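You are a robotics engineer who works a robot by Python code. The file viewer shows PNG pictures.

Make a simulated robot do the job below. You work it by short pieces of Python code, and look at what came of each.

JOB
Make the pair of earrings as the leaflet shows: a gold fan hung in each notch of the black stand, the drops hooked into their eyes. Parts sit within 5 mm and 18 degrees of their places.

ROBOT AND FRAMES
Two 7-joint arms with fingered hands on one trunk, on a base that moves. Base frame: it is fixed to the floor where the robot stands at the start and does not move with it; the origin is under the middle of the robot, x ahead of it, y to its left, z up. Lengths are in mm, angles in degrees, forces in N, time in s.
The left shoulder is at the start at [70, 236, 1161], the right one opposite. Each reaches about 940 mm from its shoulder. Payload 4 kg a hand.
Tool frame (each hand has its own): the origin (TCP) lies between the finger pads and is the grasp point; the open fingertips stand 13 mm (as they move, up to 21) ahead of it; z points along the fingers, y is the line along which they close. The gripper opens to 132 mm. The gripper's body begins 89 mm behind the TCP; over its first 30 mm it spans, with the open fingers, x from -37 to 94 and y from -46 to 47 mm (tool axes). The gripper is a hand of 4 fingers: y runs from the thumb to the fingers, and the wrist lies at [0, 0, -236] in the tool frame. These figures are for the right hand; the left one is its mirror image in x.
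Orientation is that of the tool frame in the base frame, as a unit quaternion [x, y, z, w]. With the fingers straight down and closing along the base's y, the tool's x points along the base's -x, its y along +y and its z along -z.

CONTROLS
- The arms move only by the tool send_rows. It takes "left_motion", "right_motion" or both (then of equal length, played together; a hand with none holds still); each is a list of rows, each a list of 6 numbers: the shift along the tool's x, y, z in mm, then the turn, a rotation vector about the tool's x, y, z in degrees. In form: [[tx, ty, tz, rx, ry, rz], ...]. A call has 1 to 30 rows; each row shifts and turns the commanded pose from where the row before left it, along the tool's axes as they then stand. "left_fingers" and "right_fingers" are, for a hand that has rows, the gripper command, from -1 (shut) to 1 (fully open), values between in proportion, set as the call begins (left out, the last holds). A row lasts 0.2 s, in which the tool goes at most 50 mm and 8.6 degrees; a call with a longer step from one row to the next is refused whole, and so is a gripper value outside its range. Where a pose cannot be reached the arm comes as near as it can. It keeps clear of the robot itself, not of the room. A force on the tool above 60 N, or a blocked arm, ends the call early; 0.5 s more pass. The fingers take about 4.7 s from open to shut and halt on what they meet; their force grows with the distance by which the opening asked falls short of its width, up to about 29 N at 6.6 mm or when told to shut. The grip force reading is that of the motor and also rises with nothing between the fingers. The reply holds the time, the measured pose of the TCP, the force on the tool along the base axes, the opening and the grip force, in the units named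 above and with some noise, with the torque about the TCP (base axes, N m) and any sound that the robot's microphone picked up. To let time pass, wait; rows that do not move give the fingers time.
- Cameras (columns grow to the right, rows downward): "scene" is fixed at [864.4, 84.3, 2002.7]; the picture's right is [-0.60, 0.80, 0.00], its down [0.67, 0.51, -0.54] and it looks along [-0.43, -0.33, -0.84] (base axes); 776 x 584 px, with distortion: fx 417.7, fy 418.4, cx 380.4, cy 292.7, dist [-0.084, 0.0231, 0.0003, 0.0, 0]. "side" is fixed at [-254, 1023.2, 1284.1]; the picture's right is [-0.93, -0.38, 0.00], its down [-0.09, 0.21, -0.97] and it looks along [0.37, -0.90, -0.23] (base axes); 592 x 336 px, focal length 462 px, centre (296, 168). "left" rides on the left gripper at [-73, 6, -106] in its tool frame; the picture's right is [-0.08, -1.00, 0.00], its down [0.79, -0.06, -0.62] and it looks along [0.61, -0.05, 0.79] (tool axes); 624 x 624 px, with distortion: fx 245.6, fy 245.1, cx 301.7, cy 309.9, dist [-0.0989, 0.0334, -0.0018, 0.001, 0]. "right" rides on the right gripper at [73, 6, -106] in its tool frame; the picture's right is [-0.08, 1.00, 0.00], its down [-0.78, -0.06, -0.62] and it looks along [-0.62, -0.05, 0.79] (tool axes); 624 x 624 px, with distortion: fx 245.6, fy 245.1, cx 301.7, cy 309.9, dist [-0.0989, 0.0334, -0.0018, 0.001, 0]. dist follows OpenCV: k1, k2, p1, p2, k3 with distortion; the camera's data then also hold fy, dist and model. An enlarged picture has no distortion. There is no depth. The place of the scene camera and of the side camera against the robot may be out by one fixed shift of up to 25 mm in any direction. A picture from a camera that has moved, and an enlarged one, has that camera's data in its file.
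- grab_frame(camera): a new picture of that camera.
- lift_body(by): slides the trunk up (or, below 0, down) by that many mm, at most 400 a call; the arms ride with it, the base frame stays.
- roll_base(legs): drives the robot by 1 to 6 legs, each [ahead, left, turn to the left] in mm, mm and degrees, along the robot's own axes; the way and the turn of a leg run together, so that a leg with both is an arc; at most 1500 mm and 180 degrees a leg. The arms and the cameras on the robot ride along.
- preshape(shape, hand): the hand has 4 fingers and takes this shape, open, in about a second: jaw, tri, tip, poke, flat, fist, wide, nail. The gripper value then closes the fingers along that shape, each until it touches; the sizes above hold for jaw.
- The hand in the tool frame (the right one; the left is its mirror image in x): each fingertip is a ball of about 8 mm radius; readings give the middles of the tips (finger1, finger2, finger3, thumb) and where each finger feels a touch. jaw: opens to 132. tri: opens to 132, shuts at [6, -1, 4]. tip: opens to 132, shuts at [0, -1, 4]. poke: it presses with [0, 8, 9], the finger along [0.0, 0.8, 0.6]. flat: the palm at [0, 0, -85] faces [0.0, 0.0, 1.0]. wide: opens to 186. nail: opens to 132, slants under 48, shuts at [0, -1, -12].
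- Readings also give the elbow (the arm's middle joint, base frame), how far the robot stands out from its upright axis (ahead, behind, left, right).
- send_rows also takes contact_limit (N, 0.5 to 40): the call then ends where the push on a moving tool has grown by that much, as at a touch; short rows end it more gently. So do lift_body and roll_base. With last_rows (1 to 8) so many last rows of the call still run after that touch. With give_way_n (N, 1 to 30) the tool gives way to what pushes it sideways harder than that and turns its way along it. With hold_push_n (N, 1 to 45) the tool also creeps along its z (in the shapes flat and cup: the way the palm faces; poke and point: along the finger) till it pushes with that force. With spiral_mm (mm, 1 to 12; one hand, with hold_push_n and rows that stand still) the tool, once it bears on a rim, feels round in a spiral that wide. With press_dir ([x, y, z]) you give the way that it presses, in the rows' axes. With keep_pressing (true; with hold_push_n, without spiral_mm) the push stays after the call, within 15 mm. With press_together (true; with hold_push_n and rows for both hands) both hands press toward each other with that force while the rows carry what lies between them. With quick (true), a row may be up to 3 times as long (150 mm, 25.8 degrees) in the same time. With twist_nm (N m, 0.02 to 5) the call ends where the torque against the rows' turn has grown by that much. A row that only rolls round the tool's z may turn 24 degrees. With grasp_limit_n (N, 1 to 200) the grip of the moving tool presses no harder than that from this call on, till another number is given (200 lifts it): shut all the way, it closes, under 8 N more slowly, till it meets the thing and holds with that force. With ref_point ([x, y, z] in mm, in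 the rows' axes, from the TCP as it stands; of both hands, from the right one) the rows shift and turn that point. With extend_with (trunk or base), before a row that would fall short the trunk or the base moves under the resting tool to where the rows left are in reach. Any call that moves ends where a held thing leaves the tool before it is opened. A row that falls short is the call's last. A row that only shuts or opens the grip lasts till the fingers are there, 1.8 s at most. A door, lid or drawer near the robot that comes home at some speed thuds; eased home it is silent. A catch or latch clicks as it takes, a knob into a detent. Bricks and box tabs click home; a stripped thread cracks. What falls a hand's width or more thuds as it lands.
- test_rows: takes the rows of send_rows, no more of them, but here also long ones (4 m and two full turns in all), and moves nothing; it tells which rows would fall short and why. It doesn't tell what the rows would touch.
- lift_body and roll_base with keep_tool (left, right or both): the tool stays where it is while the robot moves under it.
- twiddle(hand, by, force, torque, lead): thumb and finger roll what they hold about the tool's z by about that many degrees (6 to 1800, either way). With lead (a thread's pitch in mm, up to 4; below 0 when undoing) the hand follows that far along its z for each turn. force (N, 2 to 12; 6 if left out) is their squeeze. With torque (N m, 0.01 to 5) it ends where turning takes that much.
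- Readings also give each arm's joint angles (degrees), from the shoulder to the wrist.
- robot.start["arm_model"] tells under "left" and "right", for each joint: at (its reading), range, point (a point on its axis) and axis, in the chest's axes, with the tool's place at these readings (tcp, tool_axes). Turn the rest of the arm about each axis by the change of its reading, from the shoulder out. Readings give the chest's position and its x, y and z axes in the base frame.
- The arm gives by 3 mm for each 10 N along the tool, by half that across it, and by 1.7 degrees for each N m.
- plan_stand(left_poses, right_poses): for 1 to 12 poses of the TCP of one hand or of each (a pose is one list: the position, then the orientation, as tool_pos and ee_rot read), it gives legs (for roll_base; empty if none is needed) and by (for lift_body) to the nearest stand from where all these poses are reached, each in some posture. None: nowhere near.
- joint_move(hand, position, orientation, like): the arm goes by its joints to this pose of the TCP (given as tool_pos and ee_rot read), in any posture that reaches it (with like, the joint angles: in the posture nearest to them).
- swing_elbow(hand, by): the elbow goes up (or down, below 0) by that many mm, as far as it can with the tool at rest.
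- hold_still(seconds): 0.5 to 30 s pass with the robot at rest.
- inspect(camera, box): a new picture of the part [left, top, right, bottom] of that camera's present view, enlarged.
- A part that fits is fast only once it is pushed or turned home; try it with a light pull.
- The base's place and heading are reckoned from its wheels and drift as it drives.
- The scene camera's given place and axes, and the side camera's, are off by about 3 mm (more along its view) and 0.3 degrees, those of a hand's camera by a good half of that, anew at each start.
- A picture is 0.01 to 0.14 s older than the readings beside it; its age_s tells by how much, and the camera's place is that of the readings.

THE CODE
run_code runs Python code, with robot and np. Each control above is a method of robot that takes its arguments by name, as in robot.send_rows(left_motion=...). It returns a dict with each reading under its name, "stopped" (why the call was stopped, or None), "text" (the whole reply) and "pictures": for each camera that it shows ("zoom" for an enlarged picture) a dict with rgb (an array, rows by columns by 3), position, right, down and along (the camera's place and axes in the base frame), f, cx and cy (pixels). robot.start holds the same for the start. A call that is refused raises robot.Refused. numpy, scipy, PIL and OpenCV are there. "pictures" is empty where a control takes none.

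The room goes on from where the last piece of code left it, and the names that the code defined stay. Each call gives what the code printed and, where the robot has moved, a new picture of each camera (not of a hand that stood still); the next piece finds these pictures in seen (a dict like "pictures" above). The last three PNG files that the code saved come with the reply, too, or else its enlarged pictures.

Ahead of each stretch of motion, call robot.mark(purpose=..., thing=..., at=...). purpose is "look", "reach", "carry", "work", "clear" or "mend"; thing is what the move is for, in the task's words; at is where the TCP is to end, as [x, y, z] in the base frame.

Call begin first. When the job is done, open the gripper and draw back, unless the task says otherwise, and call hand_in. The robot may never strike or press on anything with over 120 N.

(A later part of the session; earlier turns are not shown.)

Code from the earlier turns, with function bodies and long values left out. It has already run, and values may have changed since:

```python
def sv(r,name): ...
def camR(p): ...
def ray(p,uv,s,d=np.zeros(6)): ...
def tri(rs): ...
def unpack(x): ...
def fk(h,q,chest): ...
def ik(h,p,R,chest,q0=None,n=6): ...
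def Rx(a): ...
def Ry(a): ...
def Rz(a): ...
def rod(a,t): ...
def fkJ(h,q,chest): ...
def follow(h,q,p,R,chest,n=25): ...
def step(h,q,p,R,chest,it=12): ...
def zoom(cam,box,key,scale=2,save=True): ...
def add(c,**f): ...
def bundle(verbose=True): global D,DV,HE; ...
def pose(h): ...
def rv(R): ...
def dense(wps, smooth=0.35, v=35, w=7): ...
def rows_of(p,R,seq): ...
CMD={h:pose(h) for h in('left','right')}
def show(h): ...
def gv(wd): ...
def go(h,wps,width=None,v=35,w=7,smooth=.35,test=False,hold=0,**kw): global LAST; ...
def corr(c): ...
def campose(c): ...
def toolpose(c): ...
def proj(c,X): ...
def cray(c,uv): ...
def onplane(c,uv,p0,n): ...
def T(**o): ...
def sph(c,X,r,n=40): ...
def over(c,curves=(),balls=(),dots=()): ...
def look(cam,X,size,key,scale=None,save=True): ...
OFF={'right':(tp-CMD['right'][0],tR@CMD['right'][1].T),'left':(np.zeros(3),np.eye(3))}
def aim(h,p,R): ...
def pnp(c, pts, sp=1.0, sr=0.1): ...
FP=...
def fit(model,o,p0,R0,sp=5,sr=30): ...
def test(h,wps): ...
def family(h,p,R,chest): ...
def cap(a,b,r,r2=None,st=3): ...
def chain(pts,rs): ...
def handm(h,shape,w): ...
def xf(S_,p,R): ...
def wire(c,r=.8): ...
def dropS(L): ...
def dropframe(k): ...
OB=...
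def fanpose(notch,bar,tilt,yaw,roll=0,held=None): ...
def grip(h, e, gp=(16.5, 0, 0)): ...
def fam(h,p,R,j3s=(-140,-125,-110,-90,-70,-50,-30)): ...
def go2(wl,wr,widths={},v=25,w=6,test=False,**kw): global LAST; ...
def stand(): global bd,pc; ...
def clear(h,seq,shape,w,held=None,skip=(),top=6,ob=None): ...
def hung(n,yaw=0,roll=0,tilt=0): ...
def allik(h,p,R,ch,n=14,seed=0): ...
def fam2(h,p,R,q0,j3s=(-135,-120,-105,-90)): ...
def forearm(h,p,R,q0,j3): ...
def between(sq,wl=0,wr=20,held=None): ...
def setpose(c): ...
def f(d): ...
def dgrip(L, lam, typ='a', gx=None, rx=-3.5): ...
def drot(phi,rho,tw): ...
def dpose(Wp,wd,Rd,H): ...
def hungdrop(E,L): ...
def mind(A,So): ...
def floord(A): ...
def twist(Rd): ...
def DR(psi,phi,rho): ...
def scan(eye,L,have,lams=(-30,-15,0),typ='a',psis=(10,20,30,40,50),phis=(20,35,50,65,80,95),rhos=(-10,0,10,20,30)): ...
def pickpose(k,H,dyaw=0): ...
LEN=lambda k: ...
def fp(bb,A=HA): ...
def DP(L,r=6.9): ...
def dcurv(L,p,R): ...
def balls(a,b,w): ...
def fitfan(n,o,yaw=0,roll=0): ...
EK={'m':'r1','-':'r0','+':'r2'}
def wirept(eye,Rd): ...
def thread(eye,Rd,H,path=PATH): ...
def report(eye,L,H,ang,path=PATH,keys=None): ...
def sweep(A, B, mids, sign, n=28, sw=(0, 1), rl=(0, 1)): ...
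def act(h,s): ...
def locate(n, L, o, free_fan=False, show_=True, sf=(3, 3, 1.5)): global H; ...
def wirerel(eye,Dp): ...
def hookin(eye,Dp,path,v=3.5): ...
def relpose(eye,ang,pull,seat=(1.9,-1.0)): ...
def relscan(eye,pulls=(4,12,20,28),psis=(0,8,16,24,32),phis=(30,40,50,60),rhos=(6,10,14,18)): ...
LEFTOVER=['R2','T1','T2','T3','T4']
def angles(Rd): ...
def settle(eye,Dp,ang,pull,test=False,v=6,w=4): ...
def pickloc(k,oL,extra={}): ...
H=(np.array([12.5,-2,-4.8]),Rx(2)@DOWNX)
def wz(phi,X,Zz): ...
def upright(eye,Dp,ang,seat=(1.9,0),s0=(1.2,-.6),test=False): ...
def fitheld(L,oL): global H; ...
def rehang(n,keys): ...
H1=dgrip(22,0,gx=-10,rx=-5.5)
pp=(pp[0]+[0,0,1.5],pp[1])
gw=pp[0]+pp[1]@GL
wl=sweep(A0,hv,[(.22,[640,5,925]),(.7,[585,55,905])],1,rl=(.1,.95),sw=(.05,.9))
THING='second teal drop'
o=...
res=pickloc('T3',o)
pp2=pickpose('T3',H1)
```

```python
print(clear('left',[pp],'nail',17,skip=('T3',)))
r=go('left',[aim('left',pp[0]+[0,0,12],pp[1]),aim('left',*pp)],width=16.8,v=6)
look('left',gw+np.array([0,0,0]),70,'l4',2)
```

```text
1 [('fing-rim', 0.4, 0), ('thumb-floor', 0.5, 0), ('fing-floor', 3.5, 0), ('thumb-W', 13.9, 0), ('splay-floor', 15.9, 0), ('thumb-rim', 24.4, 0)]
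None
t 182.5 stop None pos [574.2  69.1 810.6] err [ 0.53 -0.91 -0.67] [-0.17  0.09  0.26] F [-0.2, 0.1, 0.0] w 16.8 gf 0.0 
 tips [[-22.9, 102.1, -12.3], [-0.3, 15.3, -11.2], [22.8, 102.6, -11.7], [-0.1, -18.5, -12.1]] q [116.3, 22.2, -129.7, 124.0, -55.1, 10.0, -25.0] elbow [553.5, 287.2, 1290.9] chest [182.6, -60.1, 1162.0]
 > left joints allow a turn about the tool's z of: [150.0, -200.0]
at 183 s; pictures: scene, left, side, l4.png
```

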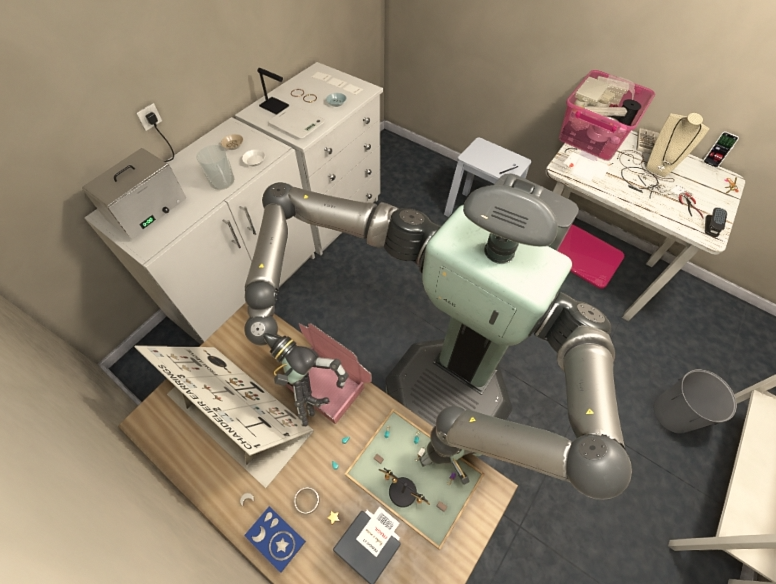

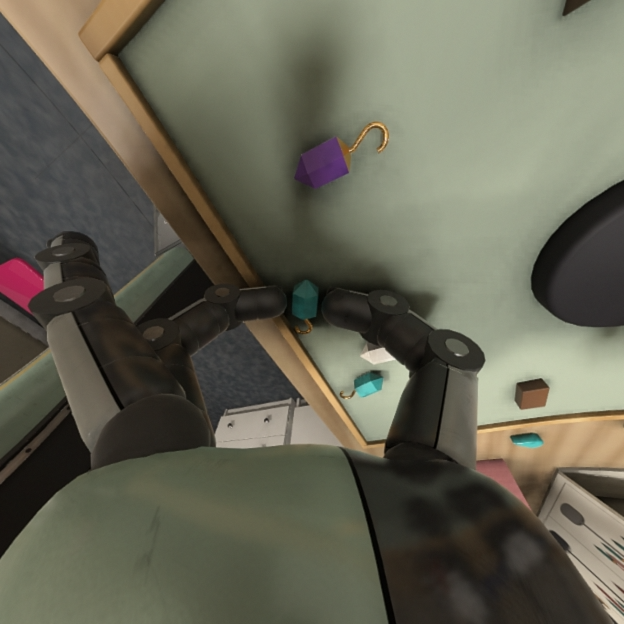

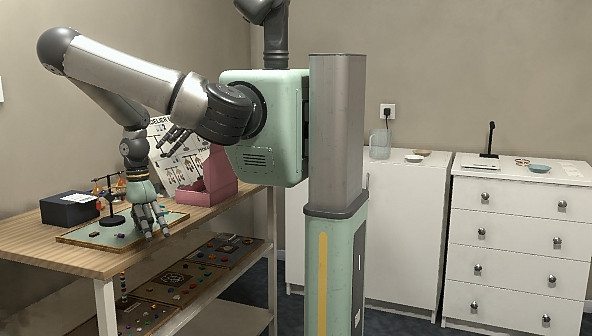

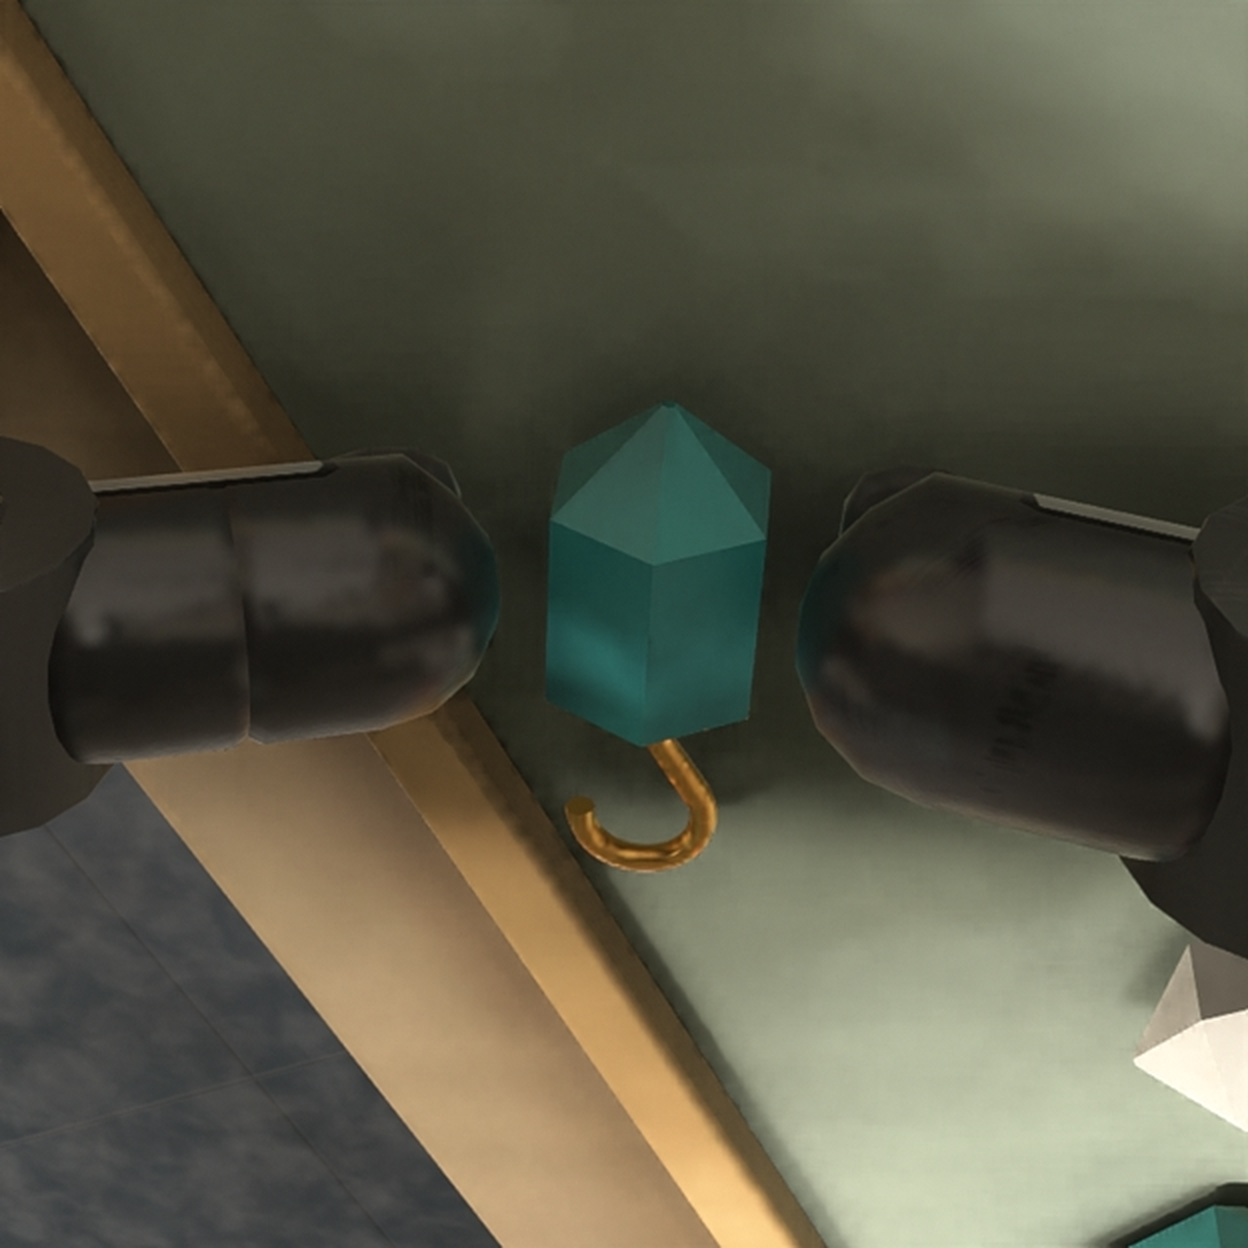

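```python
c0=CMD['left']
r=go('left',[c0],width=0,hold=4,grasp_limit_n=3)
robot.mark(purpose='carry',thing=THING,at=[705.,-35.,905.])
c0=CMD['left']
r=go('left',[(c0[0]+[0,0,10],c0[1])],v=6)
look('left',gw+np.array([0,0,10]),70,'l4',2)
```

```text
t 184.3 stop None pos [574.5  69.2 810.2] err [ 0.83 -0.81 -1.07] [-0.17  0.09  0.26] F [0.6, 0.8, 0.5] w 8.8 gf 3.3 
 tips [[-23.2, 91.5, -3.5], [0.7, 11.9, -11.4], [23.1, 91.2, -3.7], [0.0, -14.9, -13.2]] q [116.2, 22.2, -129.8, 123.9, -55.1, 9.9, -25.1] elbow [553.5, 287.2, 1290.9] chest [182.5, -60.1, 1162.0]
 > left_mean force: [-0.27, 0.14, 0.62]
 > left_touch: [-, [-0.5, 6.1, -7.6], -, [0.3, -8.1, -7.8]]
 > right_mean force: [0.08, 0.13, -0.01]
 > left joints allow a turn about the tool's z of: [150.0, -200.0]
t 185.2 stop None pos [574.5  69.8 819.6] err [ 0.83 -0.21 -1.67] [-0.23  0.19  0.26] F [-0.2, -0.2, 0.7] w 8.2 gf 3.3 
 tips [[-23.2, 91.5, -3.5], [0.7, 11.9, -11.4], [23.3, 90.8, -3.2], [-0.8, -13.9, -12.9]] q [117.4, 22.8, -129.2, 124.4, -55.7, 11.1, -25.0] elbow [553.7, 287.1, 1296.3] chest [182.5, -60.1, 1162.0]
 > left_touch: [-, [0.7, 4.3, -6.1], -, [1.2, -6.8, -7.0]]
 > left joints allow a turn about the tool's z of: [150.0, -200.0]
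at 185 s; pictures: scene, left, side, l4.png
```

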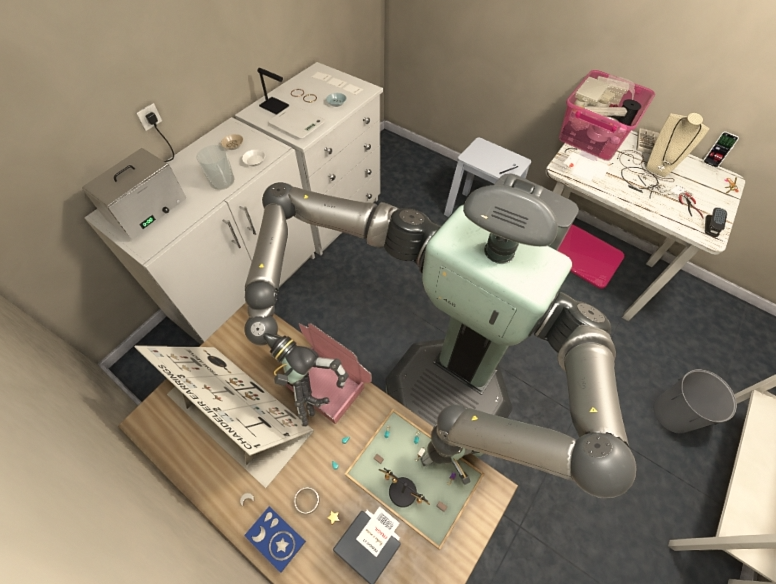

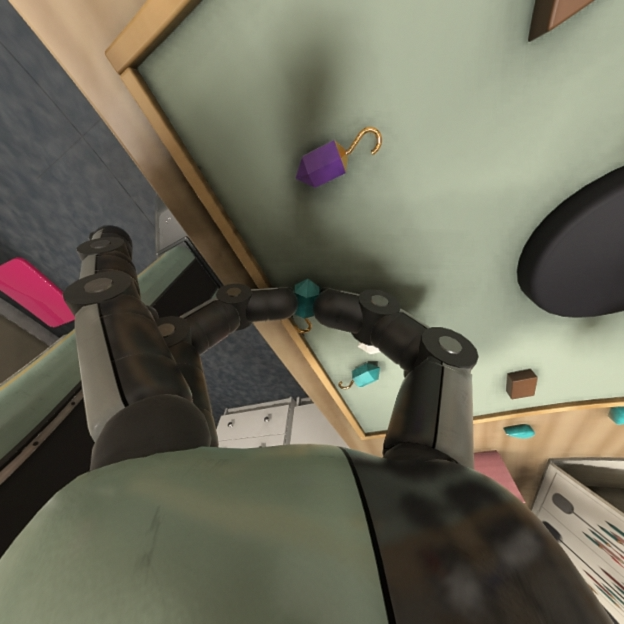

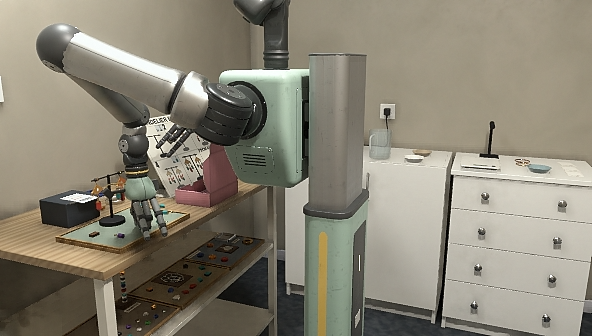

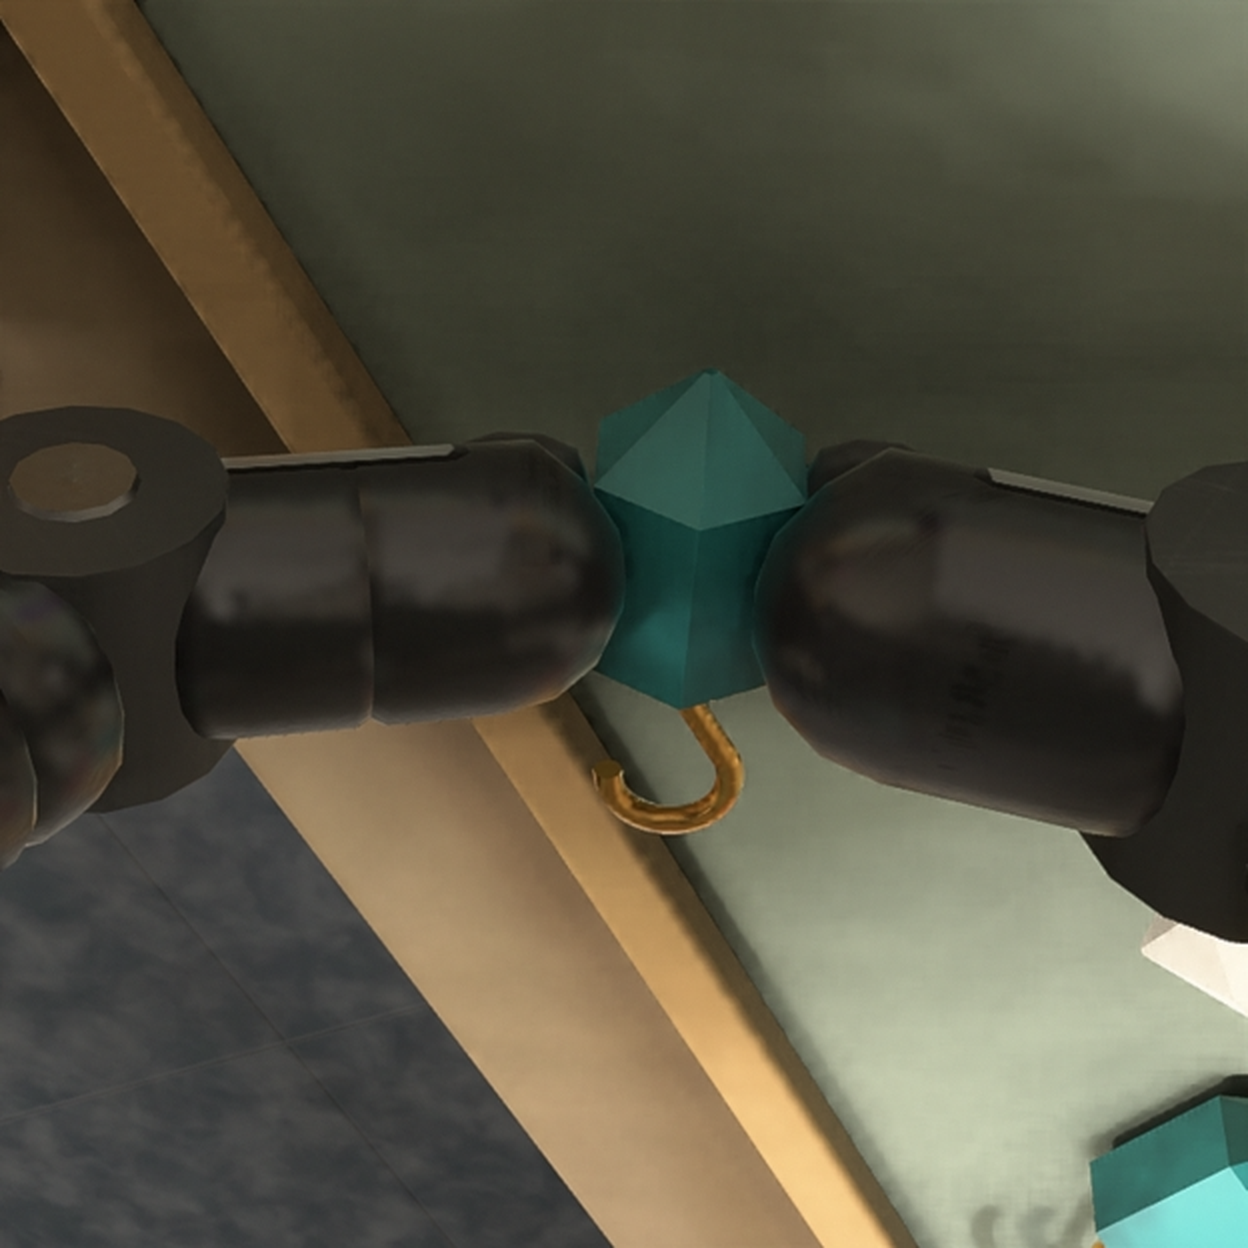

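```python
OB.pop('T3'); LEFTOVER.remove('T3')
res=fitheld(22,dict(tip=(712,370),end=(608,771),bt=(701,529),brt=(594,487),blt=(806,503),at=(682,708),brb=(598,425),blb=(804,436)))
print(res); print(H)
print(FP.keys()); print(EK)
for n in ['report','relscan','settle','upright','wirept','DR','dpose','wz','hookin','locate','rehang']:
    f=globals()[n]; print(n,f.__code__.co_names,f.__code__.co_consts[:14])
```

```text
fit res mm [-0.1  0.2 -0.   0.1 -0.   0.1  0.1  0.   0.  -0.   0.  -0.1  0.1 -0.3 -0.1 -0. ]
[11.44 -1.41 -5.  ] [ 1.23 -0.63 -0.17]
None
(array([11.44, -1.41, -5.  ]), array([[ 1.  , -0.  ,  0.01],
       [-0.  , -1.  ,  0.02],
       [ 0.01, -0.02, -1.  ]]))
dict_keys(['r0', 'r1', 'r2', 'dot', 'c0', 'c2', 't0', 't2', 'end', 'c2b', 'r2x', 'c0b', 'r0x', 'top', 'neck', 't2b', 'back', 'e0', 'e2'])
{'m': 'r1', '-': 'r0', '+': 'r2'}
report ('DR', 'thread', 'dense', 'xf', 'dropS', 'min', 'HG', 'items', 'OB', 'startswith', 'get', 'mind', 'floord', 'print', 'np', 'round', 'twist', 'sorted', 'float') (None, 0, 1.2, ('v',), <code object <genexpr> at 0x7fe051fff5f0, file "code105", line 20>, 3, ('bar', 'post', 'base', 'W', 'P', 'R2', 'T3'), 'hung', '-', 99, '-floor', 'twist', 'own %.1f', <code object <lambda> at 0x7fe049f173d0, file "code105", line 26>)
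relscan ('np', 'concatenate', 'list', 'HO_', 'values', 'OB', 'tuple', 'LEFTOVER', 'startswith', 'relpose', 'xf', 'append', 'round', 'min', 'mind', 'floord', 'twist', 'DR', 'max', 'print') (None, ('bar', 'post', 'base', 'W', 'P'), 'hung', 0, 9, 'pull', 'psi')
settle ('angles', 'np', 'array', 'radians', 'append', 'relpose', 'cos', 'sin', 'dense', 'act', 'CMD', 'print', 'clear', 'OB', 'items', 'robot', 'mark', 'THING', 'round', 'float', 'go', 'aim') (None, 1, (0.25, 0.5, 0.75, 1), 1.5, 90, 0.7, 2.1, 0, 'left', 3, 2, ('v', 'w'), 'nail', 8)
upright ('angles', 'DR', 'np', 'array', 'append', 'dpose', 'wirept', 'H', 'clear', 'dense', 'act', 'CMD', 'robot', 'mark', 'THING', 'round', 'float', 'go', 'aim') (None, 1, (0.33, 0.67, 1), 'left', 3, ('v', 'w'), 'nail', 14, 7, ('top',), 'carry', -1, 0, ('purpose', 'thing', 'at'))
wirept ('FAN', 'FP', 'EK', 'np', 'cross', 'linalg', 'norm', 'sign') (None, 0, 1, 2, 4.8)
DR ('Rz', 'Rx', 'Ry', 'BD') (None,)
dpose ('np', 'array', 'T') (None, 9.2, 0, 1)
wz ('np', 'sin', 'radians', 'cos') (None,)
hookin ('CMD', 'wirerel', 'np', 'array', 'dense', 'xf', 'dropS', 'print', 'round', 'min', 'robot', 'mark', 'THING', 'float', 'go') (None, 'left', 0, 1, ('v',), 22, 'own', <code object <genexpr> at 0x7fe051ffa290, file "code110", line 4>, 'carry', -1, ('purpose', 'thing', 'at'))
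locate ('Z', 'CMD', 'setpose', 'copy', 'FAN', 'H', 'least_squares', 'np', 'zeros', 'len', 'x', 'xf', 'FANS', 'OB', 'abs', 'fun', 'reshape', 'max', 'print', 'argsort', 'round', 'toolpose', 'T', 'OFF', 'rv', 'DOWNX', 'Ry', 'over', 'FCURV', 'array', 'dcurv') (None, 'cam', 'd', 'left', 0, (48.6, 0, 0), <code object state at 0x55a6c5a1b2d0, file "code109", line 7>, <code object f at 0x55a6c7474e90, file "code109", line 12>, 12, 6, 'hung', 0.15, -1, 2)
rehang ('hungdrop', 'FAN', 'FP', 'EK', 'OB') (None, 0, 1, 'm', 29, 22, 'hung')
at 185 s; pictures: none, as the robot has not moved
```

```python
for ang in [(30,85,6),(35,85,0),(40,85,0),(30,90,0),(40,90,0),(30,80,6),(35,80,6),(40,80,6),(20,90,0),(25,85,0)]:
    print(ang,end=' '); report('A-',22,H,ang)
relscan('A-',pulls=(12,20,28),psis=(8,16,24,32,40),phis=(50,60,70,80),rhos=(0,6,12))
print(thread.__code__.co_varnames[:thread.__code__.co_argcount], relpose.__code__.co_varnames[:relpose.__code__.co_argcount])
```

```text
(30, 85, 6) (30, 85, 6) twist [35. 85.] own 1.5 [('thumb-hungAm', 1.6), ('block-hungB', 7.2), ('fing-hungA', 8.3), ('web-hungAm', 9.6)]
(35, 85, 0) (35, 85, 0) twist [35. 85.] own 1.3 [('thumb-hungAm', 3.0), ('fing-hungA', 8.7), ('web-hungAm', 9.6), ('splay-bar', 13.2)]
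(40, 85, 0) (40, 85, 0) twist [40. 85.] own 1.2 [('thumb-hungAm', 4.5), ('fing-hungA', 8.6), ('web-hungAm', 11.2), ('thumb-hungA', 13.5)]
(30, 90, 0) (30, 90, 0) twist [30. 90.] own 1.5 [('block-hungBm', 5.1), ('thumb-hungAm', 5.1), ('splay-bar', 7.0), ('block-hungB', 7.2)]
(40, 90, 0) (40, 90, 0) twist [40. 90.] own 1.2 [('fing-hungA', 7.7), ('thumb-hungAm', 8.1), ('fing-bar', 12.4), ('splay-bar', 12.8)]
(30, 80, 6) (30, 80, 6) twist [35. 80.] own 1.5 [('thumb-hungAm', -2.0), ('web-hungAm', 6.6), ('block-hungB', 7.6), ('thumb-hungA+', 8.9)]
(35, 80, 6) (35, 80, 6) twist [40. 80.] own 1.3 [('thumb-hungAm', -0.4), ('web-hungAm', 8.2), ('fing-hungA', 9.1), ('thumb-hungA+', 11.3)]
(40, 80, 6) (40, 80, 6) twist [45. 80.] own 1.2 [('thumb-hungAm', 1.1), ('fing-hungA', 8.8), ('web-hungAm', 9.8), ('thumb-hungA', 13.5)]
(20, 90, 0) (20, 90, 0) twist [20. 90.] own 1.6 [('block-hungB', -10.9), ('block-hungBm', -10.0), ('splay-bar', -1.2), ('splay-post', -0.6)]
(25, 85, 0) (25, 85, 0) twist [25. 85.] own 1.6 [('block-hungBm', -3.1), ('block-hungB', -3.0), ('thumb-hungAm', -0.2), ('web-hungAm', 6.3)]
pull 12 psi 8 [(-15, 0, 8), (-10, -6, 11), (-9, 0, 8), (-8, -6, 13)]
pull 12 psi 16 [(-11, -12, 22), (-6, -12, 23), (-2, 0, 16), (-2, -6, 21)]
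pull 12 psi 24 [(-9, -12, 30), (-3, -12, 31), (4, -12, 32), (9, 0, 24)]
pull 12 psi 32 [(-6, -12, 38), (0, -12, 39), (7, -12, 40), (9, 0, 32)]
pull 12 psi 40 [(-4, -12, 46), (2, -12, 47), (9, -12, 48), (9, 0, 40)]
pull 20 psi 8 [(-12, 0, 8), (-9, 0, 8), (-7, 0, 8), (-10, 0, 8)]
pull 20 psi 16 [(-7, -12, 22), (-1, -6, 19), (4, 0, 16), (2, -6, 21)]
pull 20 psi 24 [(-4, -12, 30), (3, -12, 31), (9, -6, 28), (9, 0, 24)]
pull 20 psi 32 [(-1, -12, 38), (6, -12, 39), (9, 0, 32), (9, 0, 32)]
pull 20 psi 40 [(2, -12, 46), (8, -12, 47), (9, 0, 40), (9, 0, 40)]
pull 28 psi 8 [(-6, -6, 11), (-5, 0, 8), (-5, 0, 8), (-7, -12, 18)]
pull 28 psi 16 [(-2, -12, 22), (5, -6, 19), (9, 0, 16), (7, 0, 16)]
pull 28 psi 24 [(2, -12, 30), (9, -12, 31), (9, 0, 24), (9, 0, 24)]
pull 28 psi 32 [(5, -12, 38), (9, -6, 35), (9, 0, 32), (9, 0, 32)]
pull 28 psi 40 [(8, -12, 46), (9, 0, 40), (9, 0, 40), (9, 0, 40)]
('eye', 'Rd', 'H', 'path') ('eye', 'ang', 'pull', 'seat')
at 185 s; pictures: none, as the robot has not moved
```

```python
eye='A-'; ANG=(38,87,0); Rd=DR(*ANG)
report(eye,22,H,ANG)
pre=dpose(wirept(eye,Rd),(26,-8.5),Rd,H); ap=dpose(wirept(eye,Rd),(10,-8),Rd,H)
A0=act('left',CMD['left']); print(A0[0],pre[0],ap[0]); print(OFF['left'])
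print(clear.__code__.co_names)
for sign in (1,-1):
    try:
        wl=sweep(A0,pre,[A0[0]+[3,-2,40],np.array([610.,0,900.]),pre[0]+[-22,-8,0]],sign,rl=(0.05,0.85),sw=(0.15,0.9))+[ap]
        print(sign,len(wl)); clear('left',dense(A0,wl,v=6,w=3) if False else wl,'nail',8)
        _=go('left',[aim('left',*w) for w in wl],v=24,w=8.4,test=True)
    except Exception as e: print('ERR',e)
```

```text
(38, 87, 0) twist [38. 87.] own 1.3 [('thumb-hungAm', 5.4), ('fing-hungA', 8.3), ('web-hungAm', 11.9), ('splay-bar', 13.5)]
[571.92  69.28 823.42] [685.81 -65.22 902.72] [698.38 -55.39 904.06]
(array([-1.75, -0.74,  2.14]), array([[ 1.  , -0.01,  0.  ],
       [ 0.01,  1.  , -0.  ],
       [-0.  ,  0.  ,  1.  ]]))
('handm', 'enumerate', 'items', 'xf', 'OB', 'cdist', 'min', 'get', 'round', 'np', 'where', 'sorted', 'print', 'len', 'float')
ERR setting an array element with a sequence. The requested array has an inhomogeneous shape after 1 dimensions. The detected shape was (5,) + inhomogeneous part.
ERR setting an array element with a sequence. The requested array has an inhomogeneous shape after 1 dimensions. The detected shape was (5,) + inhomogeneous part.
at 185 s; pictures: none, as the robot has not moved
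```

```python
import dis
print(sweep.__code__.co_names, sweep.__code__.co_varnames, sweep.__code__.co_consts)
print([ (i.opname[:9],i.argrepr) for i in dis.get_instructions(sweep) if i.opname not in ('PRECALL','CACHE','RESUME','PUSH_NULL')][:150])
```

```text
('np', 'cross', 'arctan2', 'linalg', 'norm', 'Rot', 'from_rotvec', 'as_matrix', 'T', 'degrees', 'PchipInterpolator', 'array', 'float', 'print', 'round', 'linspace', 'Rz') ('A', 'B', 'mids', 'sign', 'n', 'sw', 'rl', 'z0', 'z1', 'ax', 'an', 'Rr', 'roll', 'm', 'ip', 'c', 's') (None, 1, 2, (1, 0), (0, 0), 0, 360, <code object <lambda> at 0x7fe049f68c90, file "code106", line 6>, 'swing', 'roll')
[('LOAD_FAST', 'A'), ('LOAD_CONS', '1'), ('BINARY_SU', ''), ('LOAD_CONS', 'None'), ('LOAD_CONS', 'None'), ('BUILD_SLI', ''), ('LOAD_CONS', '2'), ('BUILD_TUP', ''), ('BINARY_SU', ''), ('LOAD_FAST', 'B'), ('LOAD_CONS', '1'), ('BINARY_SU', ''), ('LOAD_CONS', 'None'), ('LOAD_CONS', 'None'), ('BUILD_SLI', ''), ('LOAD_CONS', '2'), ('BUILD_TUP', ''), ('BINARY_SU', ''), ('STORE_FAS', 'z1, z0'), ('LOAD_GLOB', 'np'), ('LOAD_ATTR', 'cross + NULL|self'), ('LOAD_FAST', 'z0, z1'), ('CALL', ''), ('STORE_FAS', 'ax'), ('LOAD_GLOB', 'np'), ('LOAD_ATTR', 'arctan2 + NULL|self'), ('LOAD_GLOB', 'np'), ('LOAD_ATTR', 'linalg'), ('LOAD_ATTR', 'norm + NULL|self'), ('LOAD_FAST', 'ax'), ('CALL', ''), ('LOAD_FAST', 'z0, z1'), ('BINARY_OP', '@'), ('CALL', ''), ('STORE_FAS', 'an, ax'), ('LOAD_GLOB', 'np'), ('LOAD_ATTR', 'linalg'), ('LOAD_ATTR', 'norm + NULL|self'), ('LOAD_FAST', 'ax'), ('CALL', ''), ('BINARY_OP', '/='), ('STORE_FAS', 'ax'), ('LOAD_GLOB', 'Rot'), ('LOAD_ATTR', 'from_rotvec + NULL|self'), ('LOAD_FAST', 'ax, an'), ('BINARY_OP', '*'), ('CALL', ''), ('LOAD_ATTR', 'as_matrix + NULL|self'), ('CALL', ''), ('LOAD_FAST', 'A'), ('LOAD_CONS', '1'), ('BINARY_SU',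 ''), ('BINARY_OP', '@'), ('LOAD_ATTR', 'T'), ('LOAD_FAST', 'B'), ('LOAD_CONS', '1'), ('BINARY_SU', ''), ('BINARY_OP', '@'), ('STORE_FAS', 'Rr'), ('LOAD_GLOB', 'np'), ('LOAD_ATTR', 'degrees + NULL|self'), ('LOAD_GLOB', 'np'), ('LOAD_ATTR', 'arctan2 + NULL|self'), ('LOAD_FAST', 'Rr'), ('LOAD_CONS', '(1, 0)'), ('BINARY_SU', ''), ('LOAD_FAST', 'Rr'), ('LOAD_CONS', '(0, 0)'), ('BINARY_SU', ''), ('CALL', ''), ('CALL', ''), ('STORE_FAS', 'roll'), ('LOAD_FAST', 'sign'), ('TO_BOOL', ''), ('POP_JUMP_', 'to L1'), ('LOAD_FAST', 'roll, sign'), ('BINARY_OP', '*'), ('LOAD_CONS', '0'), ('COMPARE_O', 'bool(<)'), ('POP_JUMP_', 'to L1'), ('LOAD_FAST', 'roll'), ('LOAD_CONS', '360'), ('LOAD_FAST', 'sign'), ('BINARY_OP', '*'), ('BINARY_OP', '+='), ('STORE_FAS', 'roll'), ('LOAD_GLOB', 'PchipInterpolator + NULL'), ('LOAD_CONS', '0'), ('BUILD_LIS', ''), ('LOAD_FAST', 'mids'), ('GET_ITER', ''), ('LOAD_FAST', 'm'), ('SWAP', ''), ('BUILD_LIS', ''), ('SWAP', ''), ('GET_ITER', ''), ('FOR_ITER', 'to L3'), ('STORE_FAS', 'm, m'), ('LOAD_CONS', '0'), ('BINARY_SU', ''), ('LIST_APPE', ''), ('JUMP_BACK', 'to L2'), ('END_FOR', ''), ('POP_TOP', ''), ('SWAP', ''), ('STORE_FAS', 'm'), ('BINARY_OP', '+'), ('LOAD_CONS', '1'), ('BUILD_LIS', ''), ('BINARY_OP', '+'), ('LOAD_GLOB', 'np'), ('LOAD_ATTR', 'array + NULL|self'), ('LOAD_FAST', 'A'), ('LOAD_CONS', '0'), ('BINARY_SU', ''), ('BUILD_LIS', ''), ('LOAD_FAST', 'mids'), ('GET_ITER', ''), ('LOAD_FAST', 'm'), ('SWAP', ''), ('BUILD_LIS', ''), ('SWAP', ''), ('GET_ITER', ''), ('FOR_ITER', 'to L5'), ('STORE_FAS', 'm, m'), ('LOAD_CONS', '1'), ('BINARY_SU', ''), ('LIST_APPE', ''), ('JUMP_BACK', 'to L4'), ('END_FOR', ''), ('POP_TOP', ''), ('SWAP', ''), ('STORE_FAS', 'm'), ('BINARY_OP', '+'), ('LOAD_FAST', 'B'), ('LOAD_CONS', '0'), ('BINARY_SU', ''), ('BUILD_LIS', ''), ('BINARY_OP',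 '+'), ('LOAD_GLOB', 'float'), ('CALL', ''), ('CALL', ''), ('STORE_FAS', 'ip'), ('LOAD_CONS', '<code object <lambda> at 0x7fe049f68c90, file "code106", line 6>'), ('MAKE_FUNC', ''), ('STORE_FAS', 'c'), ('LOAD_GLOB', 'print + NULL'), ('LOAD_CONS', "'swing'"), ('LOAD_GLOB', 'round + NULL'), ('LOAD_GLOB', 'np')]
at 185 s; pictures: none, as the robot has not moved
```

```python
for sign in (1,-1):
    wl=sweep(A0,pre,[(0.18,A0[0]+[4,-4,42]),(0.5,np.array([612.,5,905.])),(0.82,pre[0]+[-26,4,3])],sign,rl=(0.05,0.9),sw=(0.15,0.92))+[ap]
    print(sign,len(wl)); clear('left',wl,'nail',8)
    _=go('left',[aim('left',*w) for w in wl],v=24,w=8.4,test=True)
```

```text
swing 96 roll 207
1 29
29 [('splay-bar', -8.5, 18), ('splay-hungA', -8.3, 19), ('splay-post', -6.2, 16), ('splay-hungB', 6.9, 15), ('splay-hungBm', 13.5, 14), ('splay-hungA+', 15.3, 17)]
31 left hand would fall short: row 10, 11, 12, 13, 14, 15, 16 (row 10: joint 3, 4, 7 at its end (1 is at the shoulder); short by 8.0 mm and 9.0 degrees; another posture of the arm reaches the last pose; with extend_with the robot looks for a place from which the rows are in reach)
left fingertips at the last pose, as now bent (base frame): [[677.0, -68.0, 992.0], [695.0, -46.0, 913.0], [713.0, -39.0, 994.0], [695.0, -44.0, 888.0]]
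swing 96 roll -153
-1 29
29 [('fing-rim', 19.5, 0), ('thumb-hungAm', 19.8, 28), ('thumb-floor', 20.6, 0), ('splay-hungA', 20.7, 28), ('splay-bar', 21.4, 28), ('fing-hungA', 21.5, 28)]
25 every row is in reach
left fingertips at the last pose, as now bent (base frame): [[677.0, -68.0, 991.0], [694.0, -46.0, 913.0], [712.0, -39.0, 994.0], [695.0, -44.0, 888.0]]
at 185 s; pictures: scene, side
```

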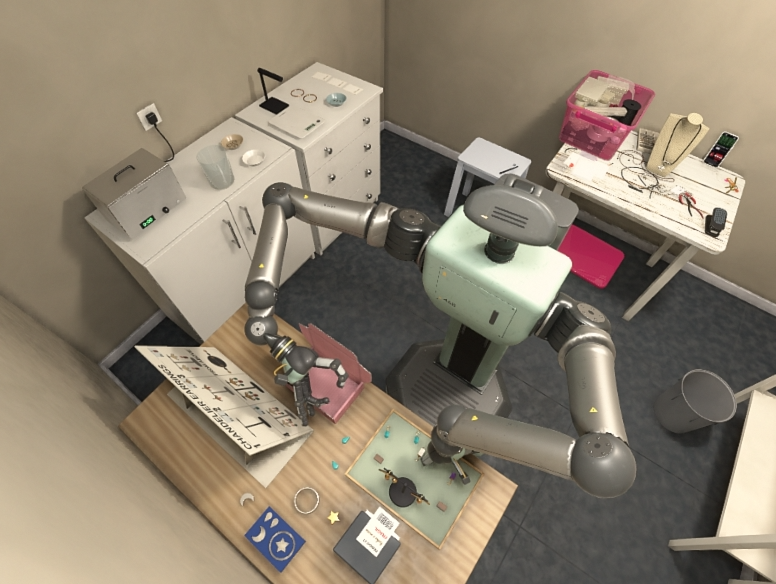

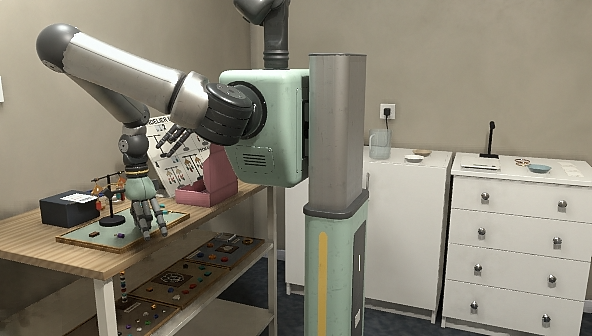

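```python
OFFtray=OFF['left']
def blend(wl,o0,o1,h='left'):
    out=[]
    for i,w in enumerate(wl):
        s=min(1,(i+1)/(0.7*len(wl)))
        OFF[h]=((1-s)*o0[0]+s*o1[0], o1[1] if s>0.5 else o0[1]); out.append(aim(h,*w))
    OFF[h]=o1
    return out
OFFstand=(np.array([0,0,2.]),np.eye(3))
robot.mark(purpose='carry',thing=THING,at=[float(x) for x in ap[0]])
r=go('left',blend(wl,OFFtray,OFFstand),v=22,w=8.0)
Wp=wirept(eye,Rd)
look('left',Wp+[-3,5,5],100,'l4',2); look('right',Wp+[-5,0,8],110,'r12',2); look('scene',[715,20,905],130,'s6',2)
```

```text
t 191.3 stop None pos [700.7 -55.5 902. ] err [ 2.32 -0.11 -0.06] [-0.13  0.29  0.42] F [-0.9, 0.1, -0.2] w 8.2 gf 2.7 
 tips [[-23.2, 91.5, -3.5], [0.7, 11.9, -11.4], [23.3, 90.8, -3.2], [-0.8, -13.9, -12.9]] q [62.8, 50.8, -115.3, 119.5, 42.4, -6.9, 49.8] elbow [456.2, 426.8, 1038.2] chest [183.9, -60.4, 1163.1]
 > left_touch: [-, [0.4, 5.2, -6.3], -, [0.3, -7.1, -8.1]]
 > left joints allow a turn about the tool's z of: [230.0, -120.0]
at 191 s; pictures: scene, left, side, l4.png, r12.png, s6.png
```

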